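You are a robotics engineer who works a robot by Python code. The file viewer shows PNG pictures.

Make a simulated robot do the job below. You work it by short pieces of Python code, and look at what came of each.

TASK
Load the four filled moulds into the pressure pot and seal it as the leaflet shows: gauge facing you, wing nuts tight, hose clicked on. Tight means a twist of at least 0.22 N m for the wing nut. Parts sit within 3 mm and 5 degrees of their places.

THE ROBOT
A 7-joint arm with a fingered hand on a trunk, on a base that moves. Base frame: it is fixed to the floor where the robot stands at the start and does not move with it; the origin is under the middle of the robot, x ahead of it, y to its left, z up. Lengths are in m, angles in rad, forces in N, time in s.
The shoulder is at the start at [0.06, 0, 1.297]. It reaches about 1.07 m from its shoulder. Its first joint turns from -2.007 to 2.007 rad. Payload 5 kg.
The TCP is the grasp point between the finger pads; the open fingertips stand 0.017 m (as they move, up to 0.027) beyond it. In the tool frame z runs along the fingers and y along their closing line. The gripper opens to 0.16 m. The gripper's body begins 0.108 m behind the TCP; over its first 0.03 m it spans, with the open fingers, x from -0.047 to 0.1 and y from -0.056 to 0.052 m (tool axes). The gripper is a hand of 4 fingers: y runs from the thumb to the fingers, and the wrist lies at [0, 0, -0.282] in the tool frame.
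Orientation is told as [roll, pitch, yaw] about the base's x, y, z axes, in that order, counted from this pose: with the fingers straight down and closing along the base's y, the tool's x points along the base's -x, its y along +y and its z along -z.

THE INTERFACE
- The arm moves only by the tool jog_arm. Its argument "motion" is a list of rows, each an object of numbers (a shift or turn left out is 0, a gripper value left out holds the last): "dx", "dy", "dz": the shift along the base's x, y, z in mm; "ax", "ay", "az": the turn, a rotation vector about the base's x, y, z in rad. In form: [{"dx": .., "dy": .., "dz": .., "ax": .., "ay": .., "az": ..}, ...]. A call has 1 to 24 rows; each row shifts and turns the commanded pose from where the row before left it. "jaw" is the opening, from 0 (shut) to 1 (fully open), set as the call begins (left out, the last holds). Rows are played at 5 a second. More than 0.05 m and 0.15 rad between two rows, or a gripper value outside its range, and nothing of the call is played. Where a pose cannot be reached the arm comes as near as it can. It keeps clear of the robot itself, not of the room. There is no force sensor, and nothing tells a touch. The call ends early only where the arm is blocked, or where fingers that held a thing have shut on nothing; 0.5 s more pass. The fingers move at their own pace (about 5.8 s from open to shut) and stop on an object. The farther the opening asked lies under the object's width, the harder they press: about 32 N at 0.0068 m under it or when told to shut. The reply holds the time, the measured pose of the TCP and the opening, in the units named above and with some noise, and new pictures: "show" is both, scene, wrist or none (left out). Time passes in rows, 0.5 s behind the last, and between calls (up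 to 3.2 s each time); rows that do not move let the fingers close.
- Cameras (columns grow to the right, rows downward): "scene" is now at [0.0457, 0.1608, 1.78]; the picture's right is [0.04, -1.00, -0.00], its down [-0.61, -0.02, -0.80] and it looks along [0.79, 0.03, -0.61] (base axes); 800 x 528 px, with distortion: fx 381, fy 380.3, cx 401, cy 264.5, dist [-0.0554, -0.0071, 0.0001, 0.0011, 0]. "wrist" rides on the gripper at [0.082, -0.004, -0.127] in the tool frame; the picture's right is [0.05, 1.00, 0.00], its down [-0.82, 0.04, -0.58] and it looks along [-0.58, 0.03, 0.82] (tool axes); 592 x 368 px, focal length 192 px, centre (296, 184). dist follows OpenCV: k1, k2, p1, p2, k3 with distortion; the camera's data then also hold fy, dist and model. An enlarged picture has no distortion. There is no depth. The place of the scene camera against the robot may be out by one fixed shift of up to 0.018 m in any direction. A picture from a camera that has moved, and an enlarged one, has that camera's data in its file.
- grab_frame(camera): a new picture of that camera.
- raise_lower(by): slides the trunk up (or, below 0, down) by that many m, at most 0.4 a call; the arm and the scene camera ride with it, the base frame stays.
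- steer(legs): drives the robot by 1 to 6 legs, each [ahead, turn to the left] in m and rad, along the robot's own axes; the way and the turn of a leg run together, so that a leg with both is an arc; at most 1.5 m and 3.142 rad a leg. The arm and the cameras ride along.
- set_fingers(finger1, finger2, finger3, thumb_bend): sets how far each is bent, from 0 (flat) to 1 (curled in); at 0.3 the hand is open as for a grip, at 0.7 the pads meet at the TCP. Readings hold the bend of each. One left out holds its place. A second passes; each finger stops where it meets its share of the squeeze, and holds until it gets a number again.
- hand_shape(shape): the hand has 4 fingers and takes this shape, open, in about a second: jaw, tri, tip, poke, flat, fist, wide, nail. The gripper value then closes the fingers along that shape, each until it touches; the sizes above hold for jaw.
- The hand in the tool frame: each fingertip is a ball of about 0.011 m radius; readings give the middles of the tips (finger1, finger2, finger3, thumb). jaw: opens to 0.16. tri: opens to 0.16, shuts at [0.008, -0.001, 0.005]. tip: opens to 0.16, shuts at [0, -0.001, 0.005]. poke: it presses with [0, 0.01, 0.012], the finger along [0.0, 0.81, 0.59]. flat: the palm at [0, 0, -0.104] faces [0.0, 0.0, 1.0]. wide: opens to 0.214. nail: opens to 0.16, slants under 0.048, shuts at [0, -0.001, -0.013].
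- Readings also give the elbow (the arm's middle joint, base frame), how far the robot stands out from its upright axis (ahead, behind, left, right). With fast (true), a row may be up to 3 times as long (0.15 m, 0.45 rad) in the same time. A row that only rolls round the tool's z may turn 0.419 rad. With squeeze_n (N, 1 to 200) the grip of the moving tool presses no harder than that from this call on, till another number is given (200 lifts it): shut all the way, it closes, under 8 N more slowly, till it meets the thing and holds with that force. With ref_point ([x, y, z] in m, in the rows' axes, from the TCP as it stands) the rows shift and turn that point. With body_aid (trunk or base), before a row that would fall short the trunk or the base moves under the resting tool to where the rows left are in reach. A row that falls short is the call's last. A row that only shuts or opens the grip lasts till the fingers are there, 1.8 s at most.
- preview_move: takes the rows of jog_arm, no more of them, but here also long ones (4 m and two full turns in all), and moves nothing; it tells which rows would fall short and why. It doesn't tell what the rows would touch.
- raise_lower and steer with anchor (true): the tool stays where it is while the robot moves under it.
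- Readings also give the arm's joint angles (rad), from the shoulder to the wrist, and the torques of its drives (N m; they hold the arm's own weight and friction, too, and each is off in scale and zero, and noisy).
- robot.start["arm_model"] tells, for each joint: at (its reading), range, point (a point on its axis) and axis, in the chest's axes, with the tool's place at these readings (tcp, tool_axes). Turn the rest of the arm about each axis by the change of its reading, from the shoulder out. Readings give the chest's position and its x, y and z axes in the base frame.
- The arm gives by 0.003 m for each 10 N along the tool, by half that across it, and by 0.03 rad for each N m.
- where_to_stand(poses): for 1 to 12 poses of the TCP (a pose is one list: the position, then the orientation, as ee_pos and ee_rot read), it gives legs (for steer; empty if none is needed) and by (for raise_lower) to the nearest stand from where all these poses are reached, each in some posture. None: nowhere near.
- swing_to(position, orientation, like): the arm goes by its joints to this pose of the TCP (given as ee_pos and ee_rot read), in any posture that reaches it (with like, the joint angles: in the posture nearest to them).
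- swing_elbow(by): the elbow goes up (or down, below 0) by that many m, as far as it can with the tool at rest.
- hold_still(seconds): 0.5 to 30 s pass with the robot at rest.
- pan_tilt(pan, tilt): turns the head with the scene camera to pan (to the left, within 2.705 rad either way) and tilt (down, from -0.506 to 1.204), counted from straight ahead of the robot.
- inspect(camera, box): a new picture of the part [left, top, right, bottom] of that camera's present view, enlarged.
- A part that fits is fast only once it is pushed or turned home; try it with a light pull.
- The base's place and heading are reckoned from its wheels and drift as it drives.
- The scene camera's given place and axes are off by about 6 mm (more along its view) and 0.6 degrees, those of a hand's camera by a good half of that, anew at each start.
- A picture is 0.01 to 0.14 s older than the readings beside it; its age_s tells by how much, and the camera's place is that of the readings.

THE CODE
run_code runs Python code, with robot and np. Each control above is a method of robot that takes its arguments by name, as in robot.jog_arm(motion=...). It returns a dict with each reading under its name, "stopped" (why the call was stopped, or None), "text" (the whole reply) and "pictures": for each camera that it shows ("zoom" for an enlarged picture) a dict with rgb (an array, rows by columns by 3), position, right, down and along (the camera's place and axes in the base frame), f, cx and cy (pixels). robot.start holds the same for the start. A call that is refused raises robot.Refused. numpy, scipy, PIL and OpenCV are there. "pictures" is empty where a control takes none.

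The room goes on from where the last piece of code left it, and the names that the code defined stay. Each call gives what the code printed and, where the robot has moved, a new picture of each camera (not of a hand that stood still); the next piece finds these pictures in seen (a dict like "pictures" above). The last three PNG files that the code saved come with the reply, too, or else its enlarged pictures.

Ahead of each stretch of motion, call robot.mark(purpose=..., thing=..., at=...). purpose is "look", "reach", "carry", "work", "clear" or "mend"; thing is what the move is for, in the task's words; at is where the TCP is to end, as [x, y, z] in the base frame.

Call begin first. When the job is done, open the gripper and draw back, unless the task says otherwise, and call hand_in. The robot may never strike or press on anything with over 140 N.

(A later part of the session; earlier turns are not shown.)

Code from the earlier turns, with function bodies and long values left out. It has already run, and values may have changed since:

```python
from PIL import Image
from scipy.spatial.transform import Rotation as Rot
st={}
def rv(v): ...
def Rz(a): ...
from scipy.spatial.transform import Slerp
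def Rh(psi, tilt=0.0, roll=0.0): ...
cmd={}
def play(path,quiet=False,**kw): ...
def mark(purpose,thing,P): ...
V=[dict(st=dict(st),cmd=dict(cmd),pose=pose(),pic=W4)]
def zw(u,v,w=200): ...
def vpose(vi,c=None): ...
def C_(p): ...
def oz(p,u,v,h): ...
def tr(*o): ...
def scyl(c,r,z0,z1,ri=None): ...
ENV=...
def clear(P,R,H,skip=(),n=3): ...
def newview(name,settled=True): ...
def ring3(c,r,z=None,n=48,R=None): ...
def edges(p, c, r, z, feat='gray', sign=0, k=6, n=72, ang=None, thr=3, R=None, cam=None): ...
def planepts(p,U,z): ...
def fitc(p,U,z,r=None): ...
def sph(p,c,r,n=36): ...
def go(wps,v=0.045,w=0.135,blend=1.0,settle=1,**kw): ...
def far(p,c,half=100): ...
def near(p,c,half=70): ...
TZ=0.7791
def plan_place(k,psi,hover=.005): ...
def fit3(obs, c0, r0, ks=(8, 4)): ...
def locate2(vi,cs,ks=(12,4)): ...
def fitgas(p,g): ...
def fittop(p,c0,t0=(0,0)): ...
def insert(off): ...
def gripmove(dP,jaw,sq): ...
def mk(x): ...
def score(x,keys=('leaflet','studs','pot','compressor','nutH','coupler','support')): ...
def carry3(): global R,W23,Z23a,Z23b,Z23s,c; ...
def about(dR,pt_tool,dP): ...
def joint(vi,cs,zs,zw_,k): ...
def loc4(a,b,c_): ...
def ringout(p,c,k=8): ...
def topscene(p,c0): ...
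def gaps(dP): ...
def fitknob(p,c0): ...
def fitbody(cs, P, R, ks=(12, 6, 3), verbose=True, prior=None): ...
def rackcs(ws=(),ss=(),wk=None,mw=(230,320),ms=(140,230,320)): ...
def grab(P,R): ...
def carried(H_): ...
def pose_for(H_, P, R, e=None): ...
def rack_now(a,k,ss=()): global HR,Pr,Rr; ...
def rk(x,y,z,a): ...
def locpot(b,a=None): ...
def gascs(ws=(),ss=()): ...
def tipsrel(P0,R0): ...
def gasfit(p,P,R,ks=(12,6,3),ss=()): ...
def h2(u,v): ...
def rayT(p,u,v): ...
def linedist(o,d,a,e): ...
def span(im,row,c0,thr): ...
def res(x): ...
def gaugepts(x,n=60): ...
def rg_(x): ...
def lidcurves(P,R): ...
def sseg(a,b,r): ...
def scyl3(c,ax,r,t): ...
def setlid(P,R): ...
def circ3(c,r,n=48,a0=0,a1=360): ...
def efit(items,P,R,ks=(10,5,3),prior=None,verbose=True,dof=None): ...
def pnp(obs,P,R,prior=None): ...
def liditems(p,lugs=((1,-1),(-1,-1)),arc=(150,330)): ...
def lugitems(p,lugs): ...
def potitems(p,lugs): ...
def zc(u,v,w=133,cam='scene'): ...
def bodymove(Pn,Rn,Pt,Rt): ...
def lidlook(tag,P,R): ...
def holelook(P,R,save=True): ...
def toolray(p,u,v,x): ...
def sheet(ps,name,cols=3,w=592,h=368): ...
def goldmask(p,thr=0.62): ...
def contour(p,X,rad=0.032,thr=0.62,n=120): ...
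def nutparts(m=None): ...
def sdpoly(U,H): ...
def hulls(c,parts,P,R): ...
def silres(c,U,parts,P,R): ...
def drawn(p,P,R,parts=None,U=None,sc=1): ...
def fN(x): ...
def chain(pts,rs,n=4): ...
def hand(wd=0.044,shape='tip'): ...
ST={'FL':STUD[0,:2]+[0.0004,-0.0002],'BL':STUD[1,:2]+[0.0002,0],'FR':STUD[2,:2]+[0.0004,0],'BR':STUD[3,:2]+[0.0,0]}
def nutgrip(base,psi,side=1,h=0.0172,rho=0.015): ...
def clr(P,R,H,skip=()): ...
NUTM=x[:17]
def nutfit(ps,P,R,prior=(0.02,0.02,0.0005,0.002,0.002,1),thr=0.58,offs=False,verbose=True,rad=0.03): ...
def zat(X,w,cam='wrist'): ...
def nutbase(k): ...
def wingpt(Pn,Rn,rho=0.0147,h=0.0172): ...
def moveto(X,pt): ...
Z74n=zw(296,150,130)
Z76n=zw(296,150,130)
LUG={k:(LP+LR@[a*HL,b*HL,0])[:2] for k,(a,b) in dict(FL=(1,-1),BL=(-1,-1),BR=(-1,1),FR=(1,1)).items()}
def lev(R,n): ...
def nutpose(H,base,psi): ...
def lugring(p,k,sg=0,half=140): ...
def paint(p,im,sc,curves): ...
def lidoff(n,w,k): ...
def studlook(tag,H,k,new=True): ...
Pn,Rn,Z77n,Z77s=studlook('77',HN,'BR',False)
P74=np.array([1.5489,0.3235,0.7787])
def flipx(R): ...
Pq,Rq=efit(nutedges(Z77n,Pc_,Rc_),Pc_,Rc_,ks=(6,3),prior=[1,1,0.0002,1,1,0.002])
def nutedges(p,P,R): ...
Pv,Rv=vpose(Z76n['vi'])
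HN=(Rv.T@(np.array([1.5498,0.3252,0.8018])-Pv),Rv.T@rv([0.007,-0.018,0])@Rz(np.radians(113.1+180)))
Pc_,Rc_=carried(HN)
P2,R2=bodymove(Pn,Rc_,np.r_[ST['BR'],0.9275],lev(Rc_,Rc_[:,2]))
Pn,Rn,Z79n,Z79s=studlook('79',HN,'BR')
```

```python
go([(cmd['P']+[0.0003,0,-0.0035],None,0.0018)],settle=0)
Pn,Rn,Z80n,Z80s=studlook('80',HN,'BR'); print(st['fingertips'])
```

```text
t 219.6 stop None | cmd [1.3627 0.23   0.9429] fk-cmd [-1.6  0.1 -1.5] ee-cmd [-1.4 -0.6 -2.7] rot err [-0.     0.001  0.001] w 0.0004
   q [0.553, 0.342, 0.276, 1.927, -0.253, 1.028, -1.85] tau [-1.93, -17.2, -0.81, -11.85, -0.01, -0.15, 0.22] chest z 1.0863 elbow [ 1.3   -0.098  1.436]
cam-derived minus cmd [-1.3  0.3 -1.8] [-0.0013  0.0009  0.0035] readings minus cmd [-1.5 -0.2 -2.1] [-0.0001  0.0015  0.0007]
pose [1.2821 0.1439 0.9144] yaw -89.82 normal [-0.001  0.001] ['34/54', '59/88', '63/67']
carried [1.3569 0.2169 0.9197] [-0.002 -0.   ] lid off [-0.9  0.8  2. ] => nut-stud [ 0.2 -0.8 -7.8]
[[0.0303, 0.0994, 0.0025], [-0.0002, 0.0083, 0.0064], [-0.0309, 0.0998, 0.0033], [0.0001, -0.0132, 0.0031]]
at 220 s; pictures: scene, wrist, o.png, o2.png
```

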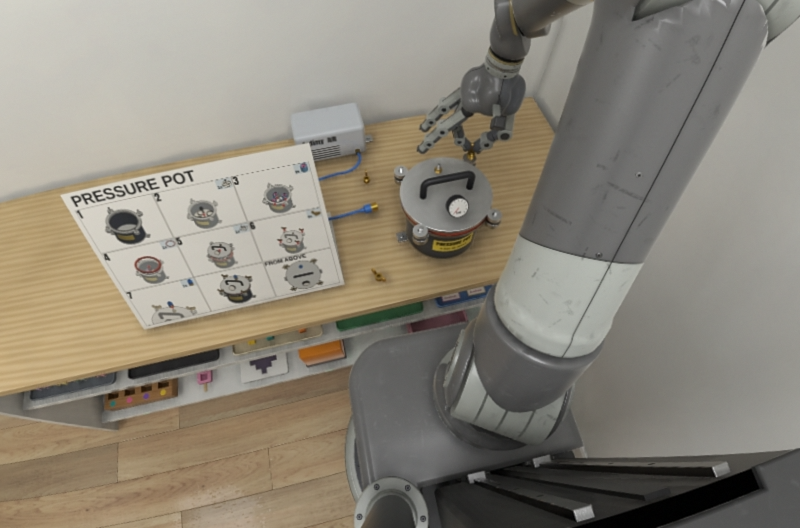

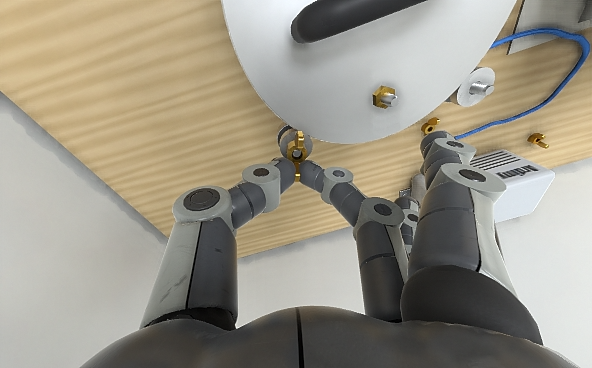

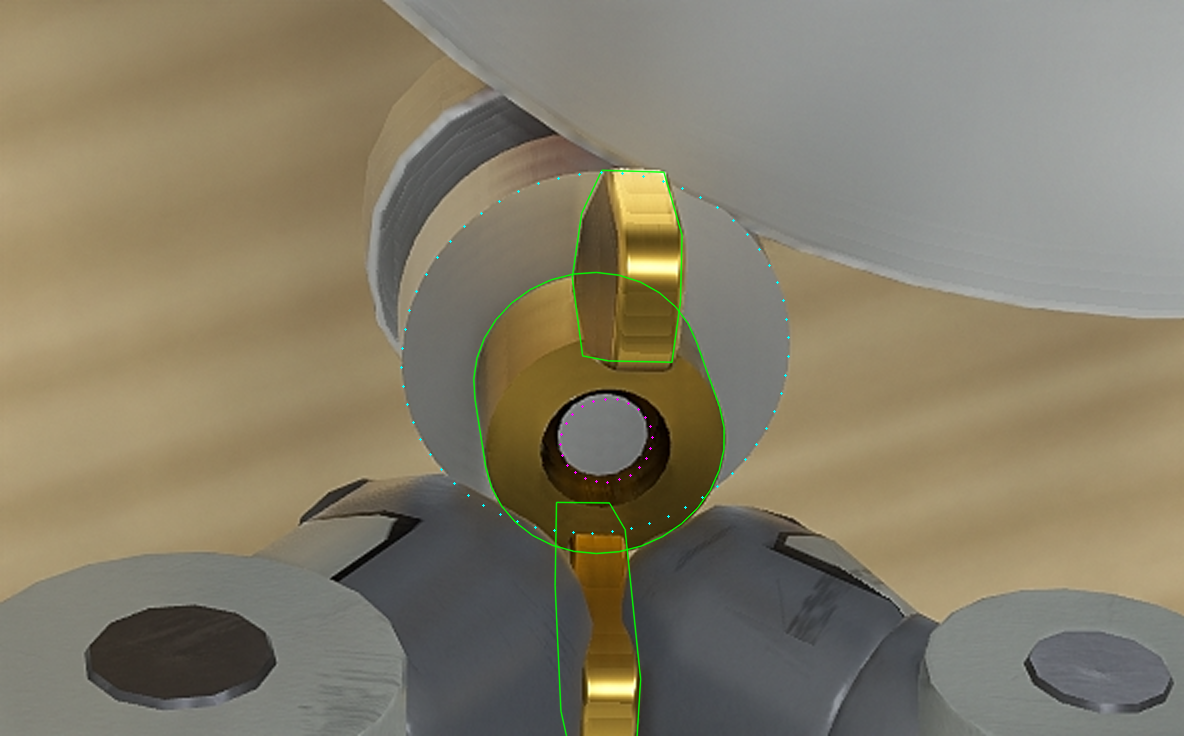

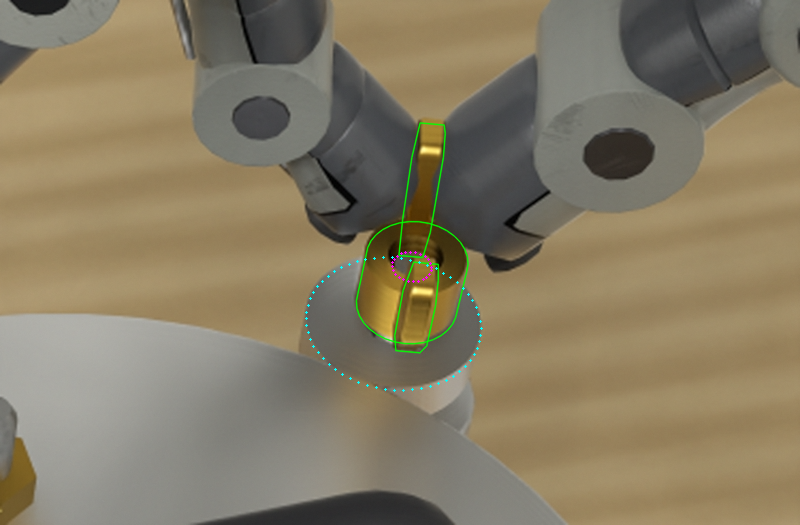

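```python
go([(cmd['P']+[0.0,0,-0.0015],None,0.0018)],settle=0)
Pn,Rn,Z81n,Z81s=studlook('81',HN,'BR'); print(st['fingertips'])
sheet([Z79s['rgb'][100:400,250:580],Z80s['rgb'][100:400,250:580],Z81s['rgb'][100:400,250:580]],'n.png',w=660,h=600)
```

```text
t 220.4 stop None | cmd [1.3627 0.23   0.9414] fk-cmd [-1.8 -0.1 -1. ] ee-cmd [-1.5 -0.7 -1.5] rot err [-0.     0.002 -0.   ] w 0.0004
   q [0.553, 0.344, 0.276, 1.927, -0.253, 1.028, -1.848] tau [-2.15, -16.25, -1.61, -10.99, -0.1, 0.0, 0.19] chest z 1.0863 elbow [ 1.3   -0.098  1.436]
cam-derived minus cmd [-1.2  0.3 -0.5] [-0.0008  0.0008  0.0035] readings minus cmd [-1.6 -0.4 -1.3] [-0.0001  0.0018 -0.0003]
pose [1.2821 0.1438 0.9141] yaw -89.83 normal [-0.     0.001] ['32/53', '79/88', '63/67']
carried [1.3569 0.2168 0.9192] [-0.002 -0.   ] lid off [-0.9  0.7  1.6] => nut-stud [ 0.1 -0.8 -7.9]
[[0.0303, 0.0994, 0.0025], [-0.0002, 0.0083, 0.0064], [-0.0309, 0.0998, 0.0033], [0.0001, -0.0132, 0.0031]]
at 220 s; pictures: scene, wrist, o.png, o2.png, n.png
```

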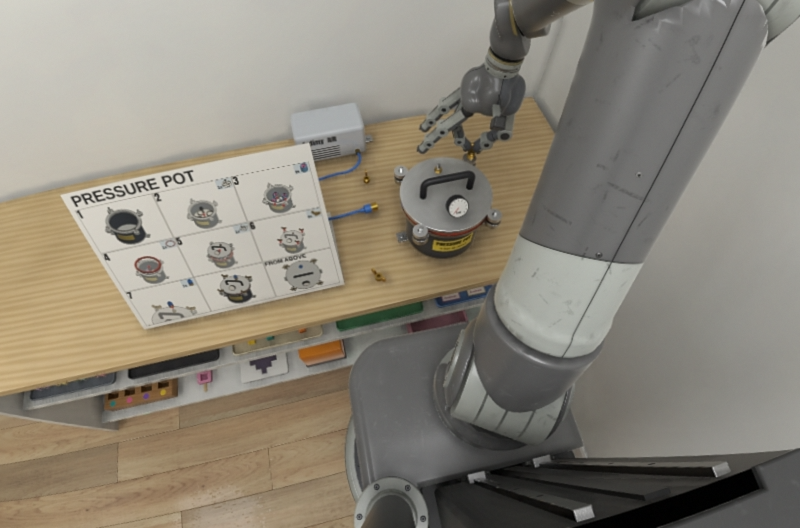

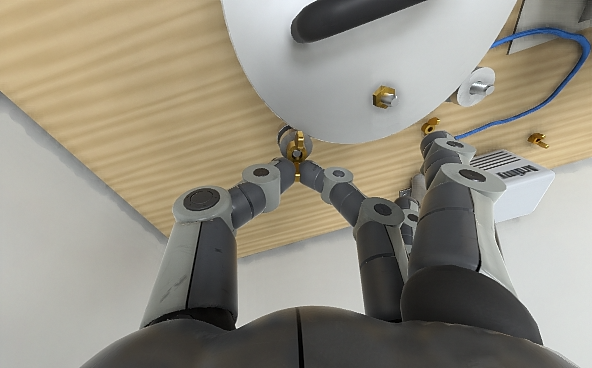

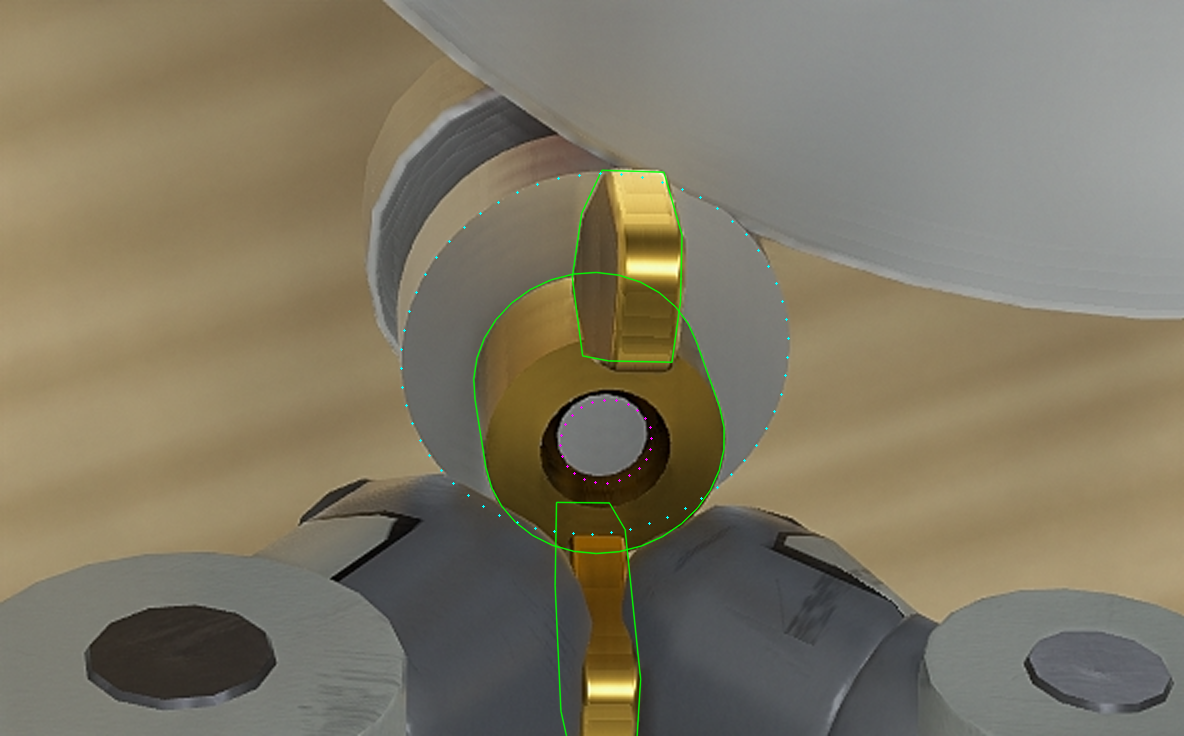

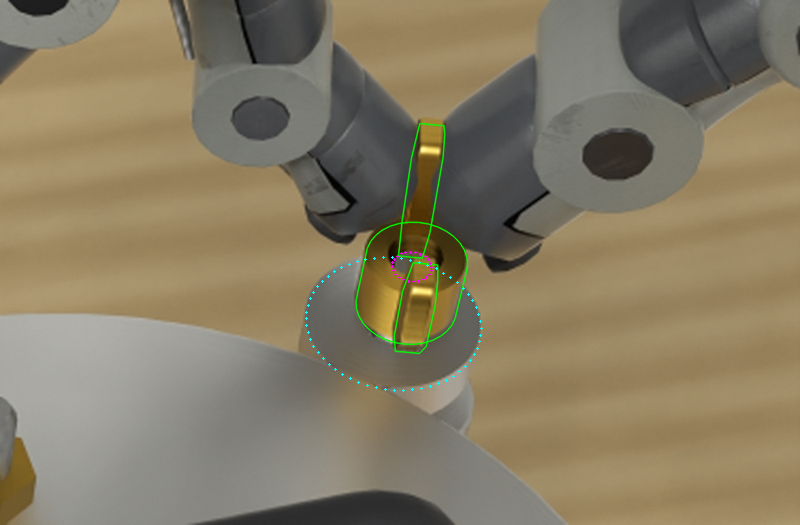

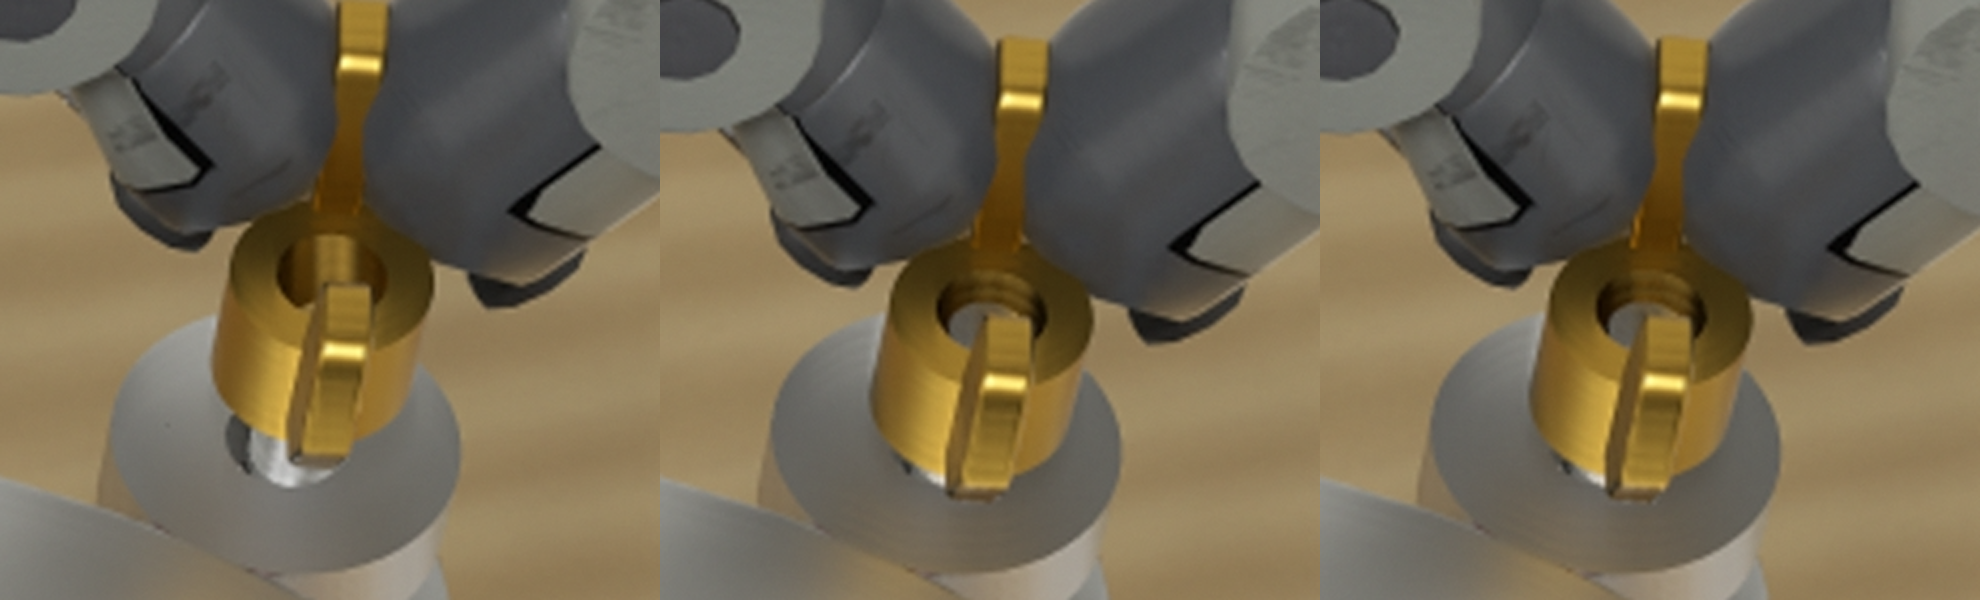

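```python
def turn(C,ang,dz=0.0,step=0.149,**kw):
    """turn the hand clockwise by ang about the vertical through C (command space)"""
    n=int(np.ceil(abs(ang)/step)); P0_,R0_=cmd['P'].copy(),cmd['R'].copy(); C=np.array(C,float)
    play([(C+Rz(-ang*t)@(P0_-C)+[0,0,dz*t],Rz(-ang*t)@R0_) for t in np.arange(1,n+1)/n],**kw)
CN=cmd['P']+cmd['R']@HN[0]; print(CN-np.r_[ST['BR'],0.9175])
mark('work','wing nut',CN+Rz(-np.radians(210))@(cmd['P']-CN))
turn(CN,np.radians(100),0.0)
Pn,Rn,Z82n,Z82s=studlook('82',HN,'BR'); print(st['fingertips'])
```

```text
[0.0007 0.     0.0027]
t 223.1 stop None | cmd [1.3704 0.2105 0.9414] fk-cmd [-0.5  0.3 -1.2] ee-cmd [-0.4 -0.2 -1.8] rot err [ 0.003 -0.003  0.002] w 0.0005
   q [0.211, 0.237, -0.063, 2.068, -0.243, 0.848, -0.003] tau [-2.94, -13.92, -1.36, -11.12, 0.2, -0.27, 0.18] chest z 1.0863 elbow [ 1.251 -0.117  1.455]
cam-derived minus cmd [ 0.3 -0.2 -0.1] [ 0.0002 -0.0038  0.0047] readings minus cmd [-0.5  0.1 -1.5] [ 0.0029 -0.0033  0.0021]
pose [1.282  0.1436 0.915 ] yaw -90.86 normal [-0.     0.008] ['48/59', '33/36', '9/20']
carried [1.3582 0.217  0.9191] [-0.003  0.001] lid off [ 0.3 -0.8  2.1] => nut-stud [ 0.3  0.9 -8.4]
[[0.0303, 0.0994, 0.0025], [0.0, 0.0089, 0.0061], [-0.0309, 0.0998, 0.0033], [0.0001, -0.0132, 0.0031]]
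at 223 s; pictures: scene, wrist, o.png, o2.png
```

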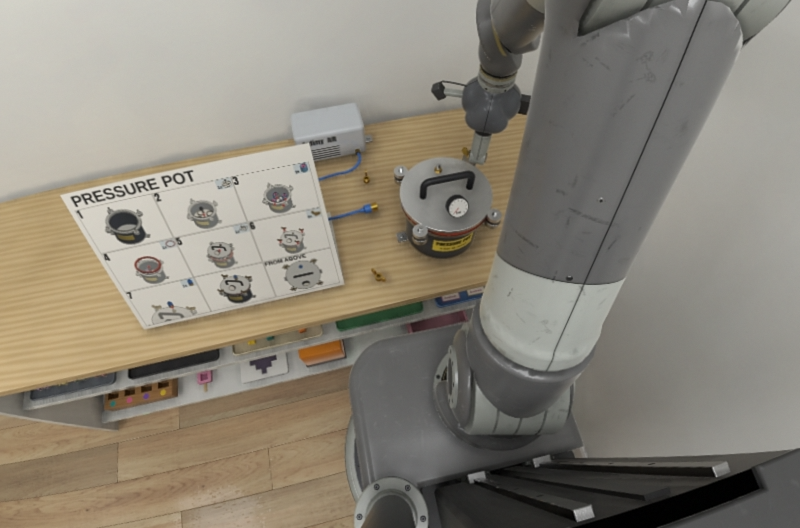

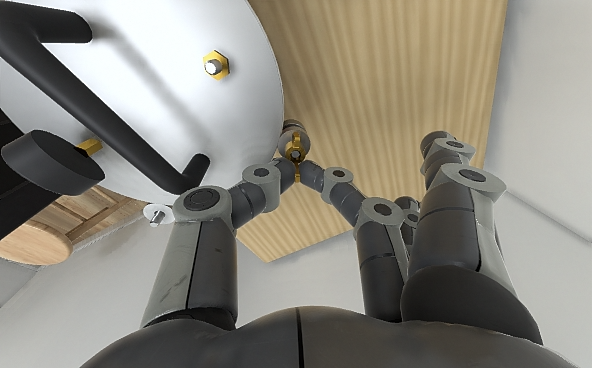

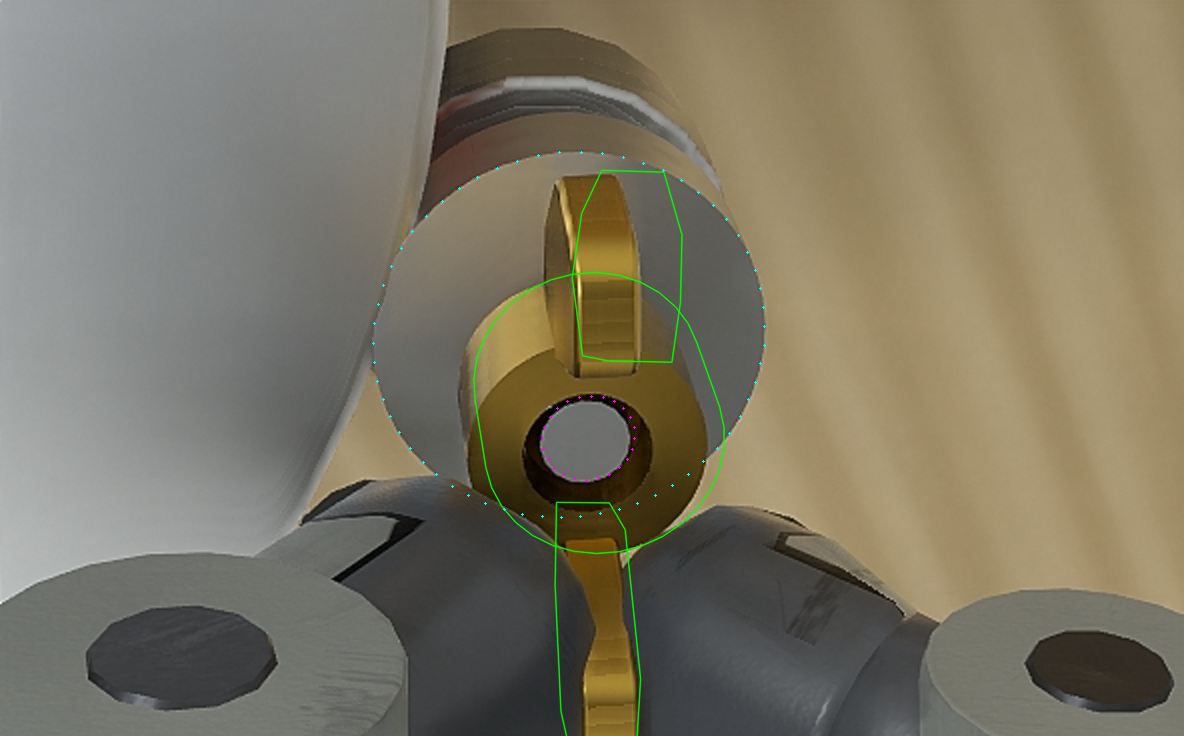

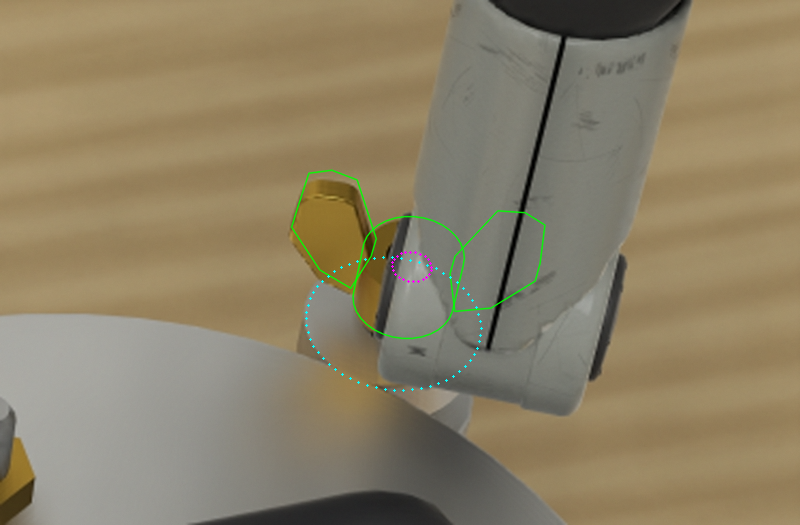

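```python
turn(CN+[-0.0003,-0.0003,0],np.radians(115),-0.0005)
Pn,Rn,Z83n,Z83s=studlook('83',HN,'BR'); print(st['fingertips'])
Z83z=zw(296,155,60)
sheet([Z81n['rgb'][150:290,220:380],Z82n['rgb'][150:290,220:380],Z83n['rgb'][150:290,220:380]],'n.png',w=640,h=560)
```

```text
t 226.3 stop None | cmd [1.3472 0.2082 0.9409] fk-cmd [-1.8 -1.2 -0.7] ee-cmd [-1.6 -0.  -1.1] rot err [ 0.001 -0.    -0.002] w 0.0
   q [-0.14, 0.344, -0.387, 1.943, -0.244, 1.114, 1.92] tau [-2.05, -15.52, -2.88, -11.05, 0.06, 0.13, 0.18] chest z 1.0863 elbow [ 1.213 -0.078  1.439]
cam-derived minus cmd [-1.1 -2.3 -1.1] [ 0.0011  0.0004 -0.0001] readings minus cmd [-1.7 -0.6 -0.9] [ 0.0009 -0.0001 -0.0017]
pose [1.2834 0.1463 0.915 ] yaw -91.08 normal [0.001 0.052] ['23/50', '29/52', '8/29']
carried [1.3567 0.2152 0.9187] [ 0.003 -0.002] lid off [ 2.   1.4 -1.2] => nut-stud [-2.9 -3.3 -5.5]
[[0.0303, 0.0994, 0.0025], [0.0, 0.0089, 0.0061], [-0.0301, 0.0962, 0.0046], [0.0001, -0.0126, 0.0039]]
at 226 s; pictures: scene, wrist, o.png, o2.png, n.png
```

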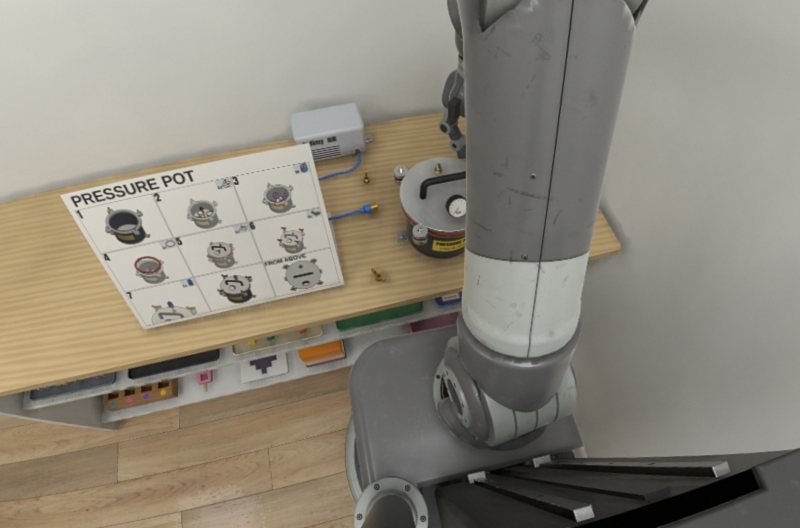

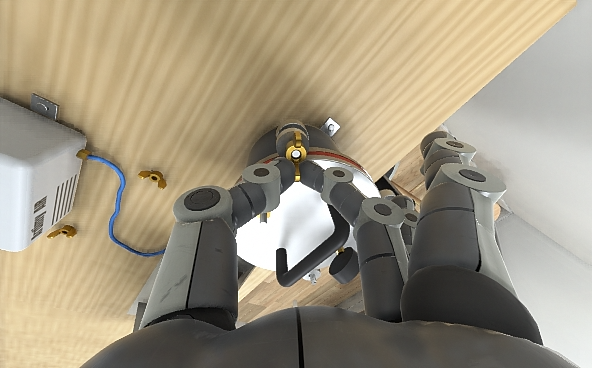

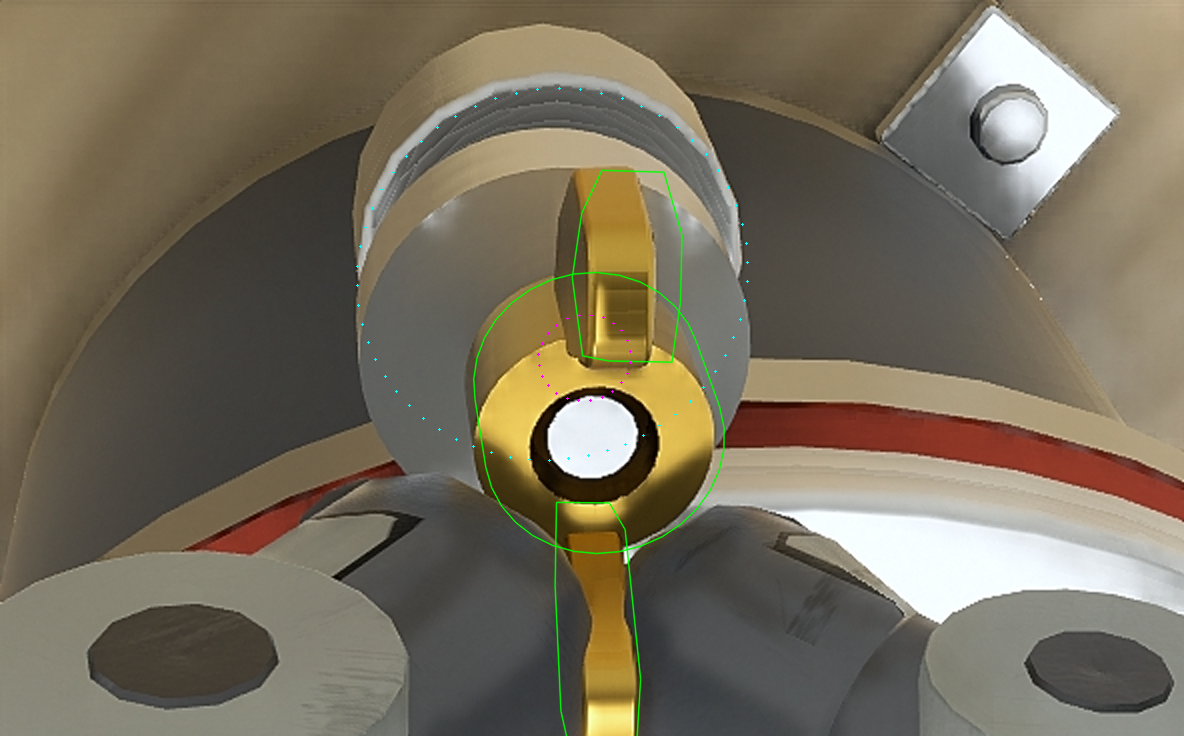

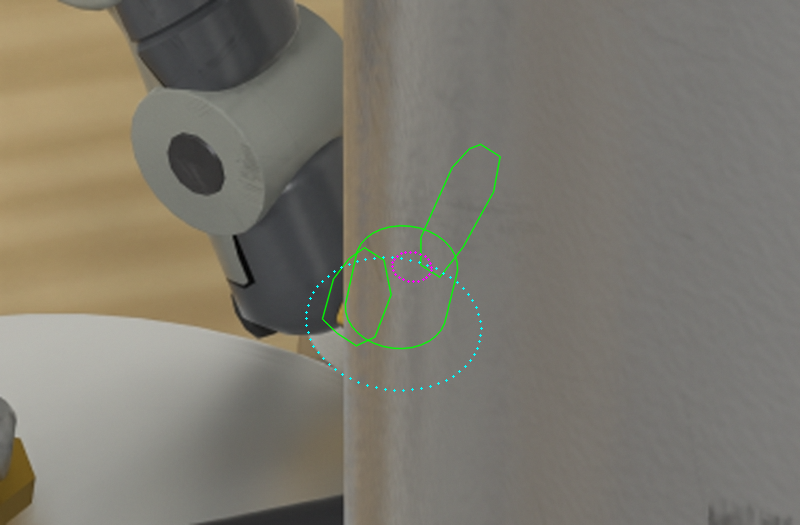

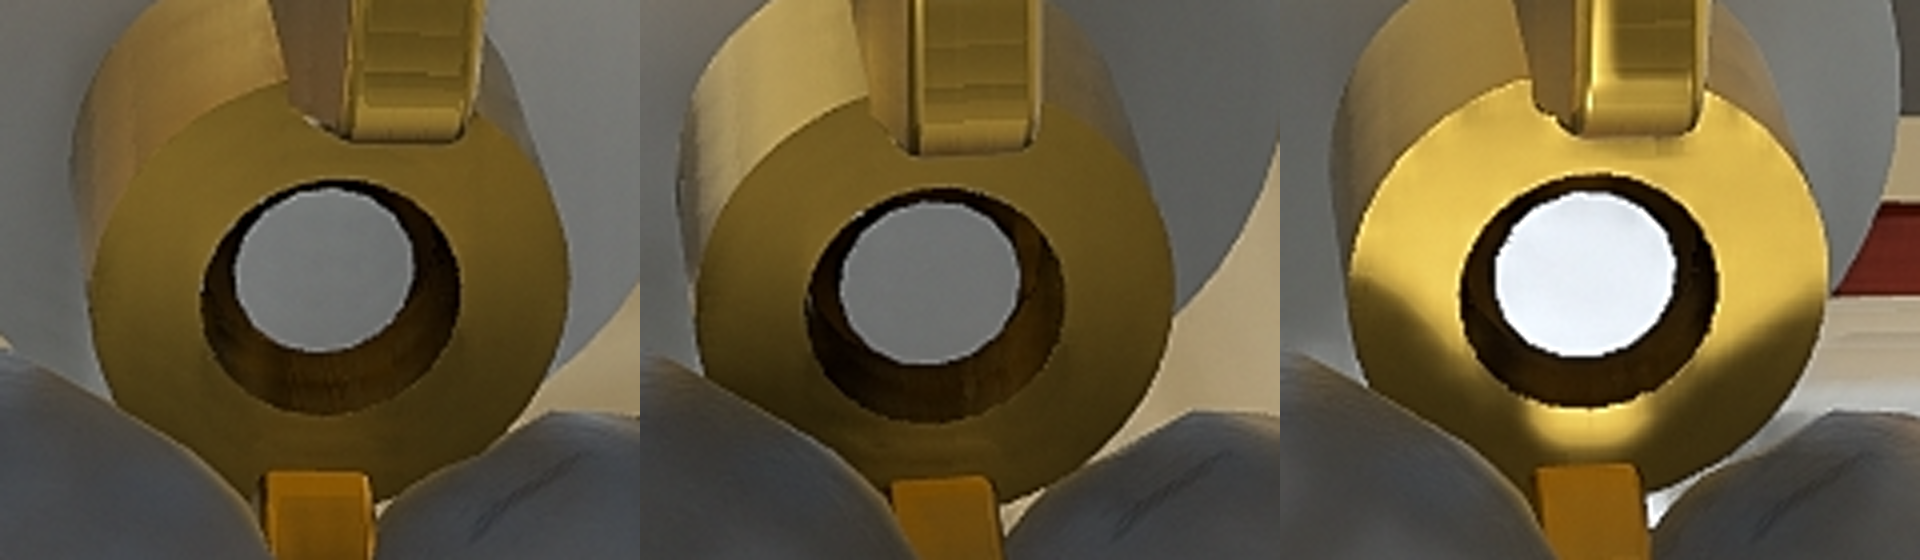

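```python
def raypt(p,U,z):
    return planepts(p,U,z)
def circ_at(p,c,r,z,f,sg,ang=None,ks=(10,4,3),free=False):
    c=np.array(c[:2],float)
    for k_ in ks:
        U=edges(p,c,r,z,f,sg,k=k_,n=90,ang=ang,thr=2); x,q=fitc(p,U,z,None if free and k_==ks[-1] else r); c=x[:2]
    return x,q
def depth(p,c0,zt=0.9255,verbose=True):
    """height of the hub's top over the stud's top, from their parallax"""
    s,q1=circ_at(p,c0,0.003,zt,'blue',-1,free=True); h,q2=circ_at(p,s,0.0043,zt,'gray',1,free=True,ks=(8,4,3))
    o=C_(p)['position']; d=s[:2]-o[:2]; t=np.linalg.norm(d)/(o[2]-zt); e=d/np.linalg.norm(d)
    if verbose: print('stud',s.round(4),q1,'hole',h.round(4),q2,'hub top over stud top %.2f mm, sideways %.2f'%((h[:2]-s[:2])@e/t*1e3,np.cross(np.r_[e,0],np.r_[h[:2]-s[:2],0])[2]*1e3))
    return s,e,t
A_=[];b_=[]
for p,lc in ((Z81n,(595,350)),(Z82n,(568,335)),(Z83n,(555,350))):
    c0=oz(p,*h2(595,438),0.9255-TZ); s,e,t=depth(p,c0)
    l,q=circ_at(p,oz(p,*h2(*lc),0.9255-TZ),0.014*0.922,0.9255,'blue',0,ang=near(p,c0,110),ks=(6,3,3),free=True); print('  lug',l,q)
    A_+=[[1,0,-e[0]*t],[0,1,-e[1]*t]]; b_+=list((l[:2]-s[:2])/0.922)
print(np.linalg.lstsq(np.array(A_),np.array(b_),rcond=None))
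```

```text
stud [1.3569 0.218  0.0032] 90/90 hole [1.3569 0.2191 0.0044] 90/90 hub top over stud top 2.11 mm, sideways 0.08
  lug [1.3556 0.2127 0.0129] 79/79
stud [1.3591 0.2156 0.0032] 90/90 hole [1.3601 0.2153 0.0044] 90/90 hub top over stud top 1.99 mm, sideways -0.04
  lug [1.3523 0.218  0.0129] 88/88
stud [1.3557 0.2148 0.0032] 90/90 hole [1.3552 0.2143 0.0044] 90/90 hub top over stud top 1.36 mm, sideways -0.06
  lug [1.3589 0.2203 0.013 ] 78/78
(array([-0.0009,  0.0009,  0.0128]), array([0.]), np.int32(3), array([1.7379, 1.7321, 0.8913]))
at 226 s; pictures: none, as the robot has not moved
```

```python
WDC=0.036
def ball2(wd): return np.array([0,0.0103+wd/2,0.0062])
def circle_path(C,total,R1=None,opening=True,rho=0.0222,pitch=0.0013,step=30,z0=None,rho_end=0.0208):
    """fingertip 2 circles clockwise round C by total degrees"""
    P0_,R0_=cmd['P'].copy(),cmd['R'].copy(); R1=R0_ if R1 is None else R1
    b0=P0_+R0_@ball2(0.0 if opening else WDC); d=b0[:2]-C[:2]; th0=np.degrees(np.arctan2(d[1],d[0])); r0=np.linalg.norm(d)
    z1=b0[2] if z0 is None else z0
    an=list(np.cumsum([3,7,11,15,19,23,27])) if opening else [step*0.6]
    an=[a for a in an if a<total]
    rest=total-(an[-1] if an else 0); n=max(1,int(np.ceil(rest/step))); an+=list((an[-1] if an else 0)+rest*np.arange(1,n+1)/n)
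    sl=Slerp([0,1],Rot.from_matrix([R0_,R1])); path=[]; wds=[]
    for i,a in enumerate(an):
        wd=min(WDC,0.0275*0.2*(i+1)) if opening else WDC; f=min(1,(i+1)/(6 if opening else 2))
        r_=r0+(rho-r0)*f if i<len(an)-1 else rho_end
        R=sl(f).as_matrix(); b=np.r_[C[:2]+r_*np.array([np.cos(np.radians(th0-a)),np.sin(np.radians(th0-a))]),b0[2]+(z1-b0[2])*f-pitch*a/360]
        path.append((b-R@ball2(wd),R)); wds.append(wd)
    return path,wds,th0
def pathclear(path,wds,skip=()):
    best={}
    E=dict(ENV)
    for k in skip: ENV.pop(k,None)
    try:
        for i,((P,R),wd) in enumerate(zip(path,wds)):
            for c in clear(P,R,hand(wd,'tip'),n=5):
                if c[1] not in best or c[0]<best[c[1]][0]: best[c[1]]=(*c,i)
    finally: ENV.update(E)
    print(len(path),'rows',sorted(best.values())[:6])
ENV.pop('studs',None); ENV.pop('nutR',None)
for k in ST: ENV['st'+k]=scyl(ST[k],0.004,0.89,0.926)
CC=np.r_[ST['BR']+[0.0005,0],0]
path,wds,th0=circle_path(CC,540,Rh(np.radians(-140),0,0)); print(th0,(cmd['P']+cmd['R']@ball2(0)))
pathclear(path,wds,skip=('stBR',))
```

```text
-104.8661672769055 [1.3534 0.1992 0.9359]
22 rows [(10, 'lid', 'th', 0), (15, 'handle', 'f3', 17), (18, 'gasket', 'th', 0), (23, 'pot', 'f2', 15), (31, 'nipple', 'th', 3)]
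at 226 s; pictures: none, as the robot has not moved
```

```python
mark('work','wing nut',path[-1][0])
play(path,jaw=WDC/0.16,squeeze_n=200)
def nutlook(tag,k,zb,new=True):
    if new: newview(tag)
    n=zat(np.r_[ST[k],0.926],100)
    return n
Z84n=nutlook('84','BR',0.9145); Z84s=zat(np.r_[ST['BR'],0.93],50,'scene'); print(st['fingertips'],st['bend'])
Image.fromarray(Z84n['rgb']).resize((1184,736),Image.BICUBIC).save('o.png'); Image.fromarray(Z84s['rgb']).save('o2.png')
depth(Z84n,ST['BR'])
```

```text
t 231.2 stop None | cmd [1.3453 0.2588 0.9401] fk-cmd [-2.9 -0.3  1. ] ee-cmd [-3.3  0.5 -0.8] rot err [-0.001 -0.003 -0.003] w 0.0325
   q [-0.051, 0.396, -0.307, 1.847, -0.148, 1.077, 1.792] tau [-0.58, -16.11, -4.77, -9.6, -0.64, 0.0, 0.15] chest z 1.0877 elbow [ 1.225 -0.055  1.43 ]
cam-derived minus cmd [-3.5 -1.9 -0.6] [-0.0006 -0.0033 -0.0022] readings minus cmd [-3.1  0.1  0.1] [-0.0013 -0.0031 -0.0026]
[[0.0308, 0.1233, -0.014], [-0.0002, 0.0236, 0.0055], [-0.0295, 0.124, -0.0145], [-0.0004, -0.0292, 0.0039]] [0.02, 0.64, 0.02, 0.62]
stud [0. 0. 0.] 0/0 hole [0. 0. 0.] 0/0 hub top over stud top 0.00 mm, sideways 0.00
at 231 s; pictures: scene, wrist, o.png, o2.png
```

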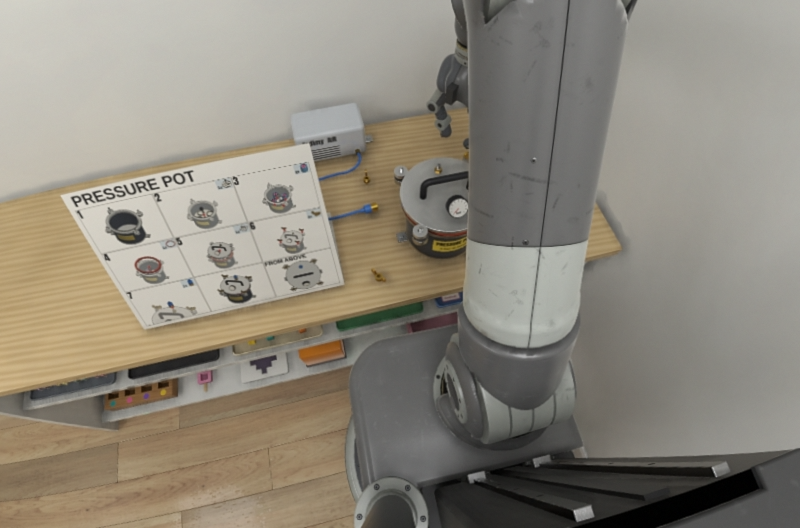

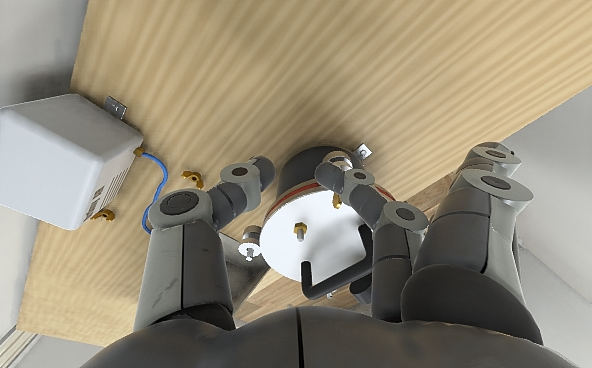

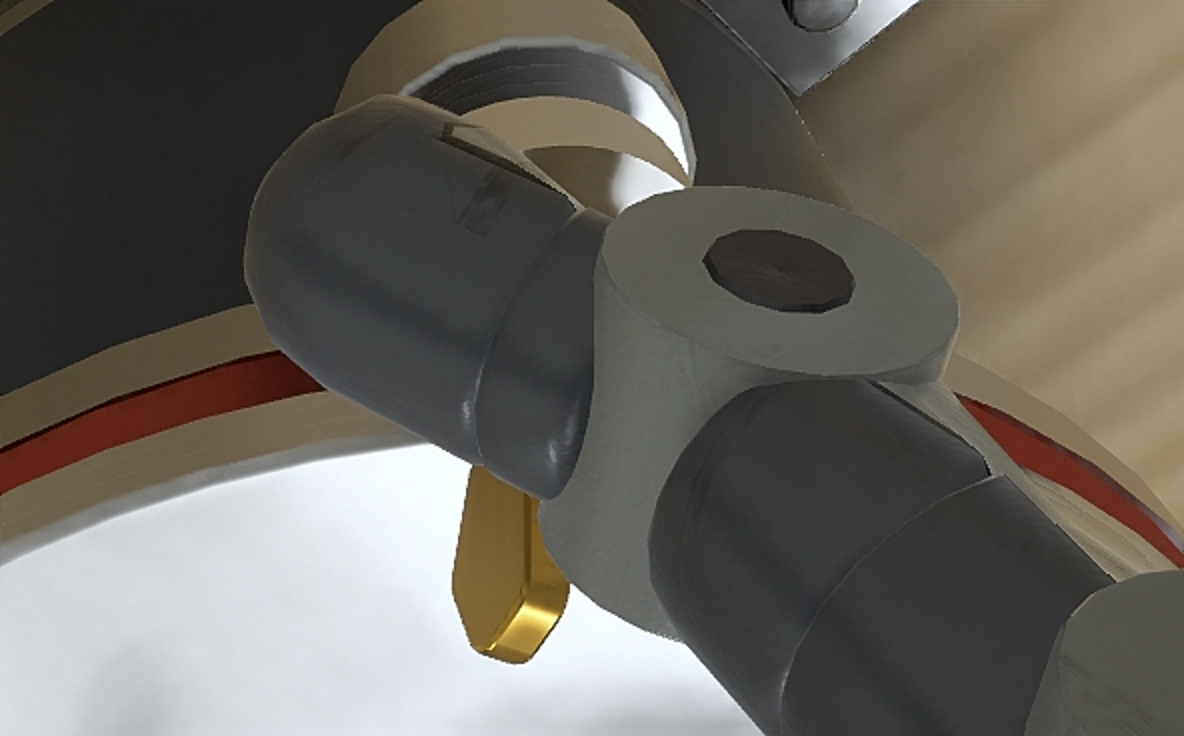

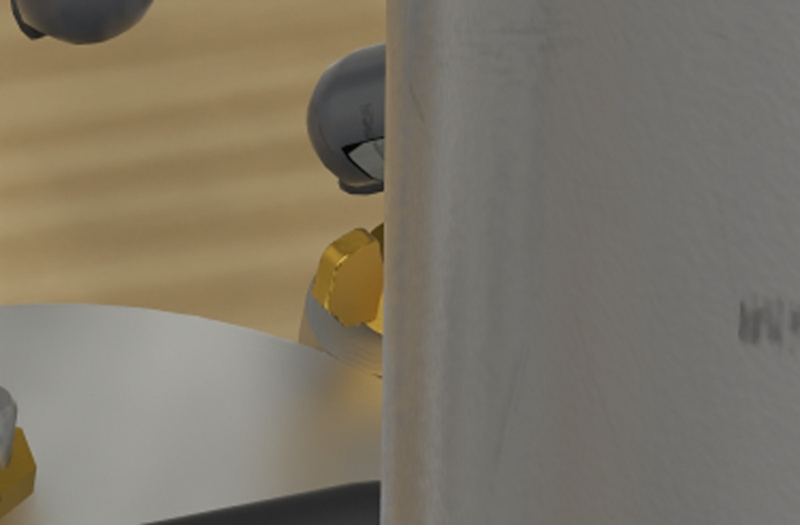

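```python
vi=len(V)-1; Pv,Rv=vpose(vi); b=Pv+Rv@np.array(st['fingertips'][1]); d=b[:2]-ST['BR']; print('ball',b,np.linalg.norm(d),np.degrees(np.arctan2(d[1],d[0])))
print('tri ball',tr((Z84n,*h2(385,245)),(Z84s,371,118)))
Pn,Rn=nutfit([Z84s],np.r_[ST['BR'],0.915],Rz(np.radians(30)),prior=(0.0001,0.0001,0.01,0.001,0.001,1),thr=0.5,rad=0.02)
Pw,Rw=nutfit([Z84n],np.r_[ST['BR'],0.915],Rz(np.radians(30)),prior=(0.001,0.001,0.001,0.001,0.001,1),thr=0.5,rad=0.02)
a=paint(Z84n,drawn(Z84n,Pw,Rw,sc=2),2,[(sph(Z84n,b,0.011),(255,0,255)),(ring3(LUG['BR'],0.014,0.9124,n=60),(0,255,255))]); c=paint(Z84s,drawn(Z84s,Pn,Rn,sc=2),2,[(sph(Z84s,b,0.011),(255,0,255)),(ring3(LUG['BR'],0.014,0.9124,n=60),(0,255,255))])
Image.fromarray(a).save('o.png'); Image.fromarray(c).save('o2.png')
```

```text
ball [1.357  0.2399 0.9345] 0.022945706465772337 91.49413137418199
tri ball (array([1.3573, 0.2403, 0.9333]), [0.0003, 0.0003])
nut [1.3577 0.217  0.9164] yaw 21.1 normal [ 0. -0.] 99/160
nut [1.356  0.2163 0.9157] yaw 26.0 normal [-0.  0.] 79/160
at 231 s; pictures: o.png, o2.png
```

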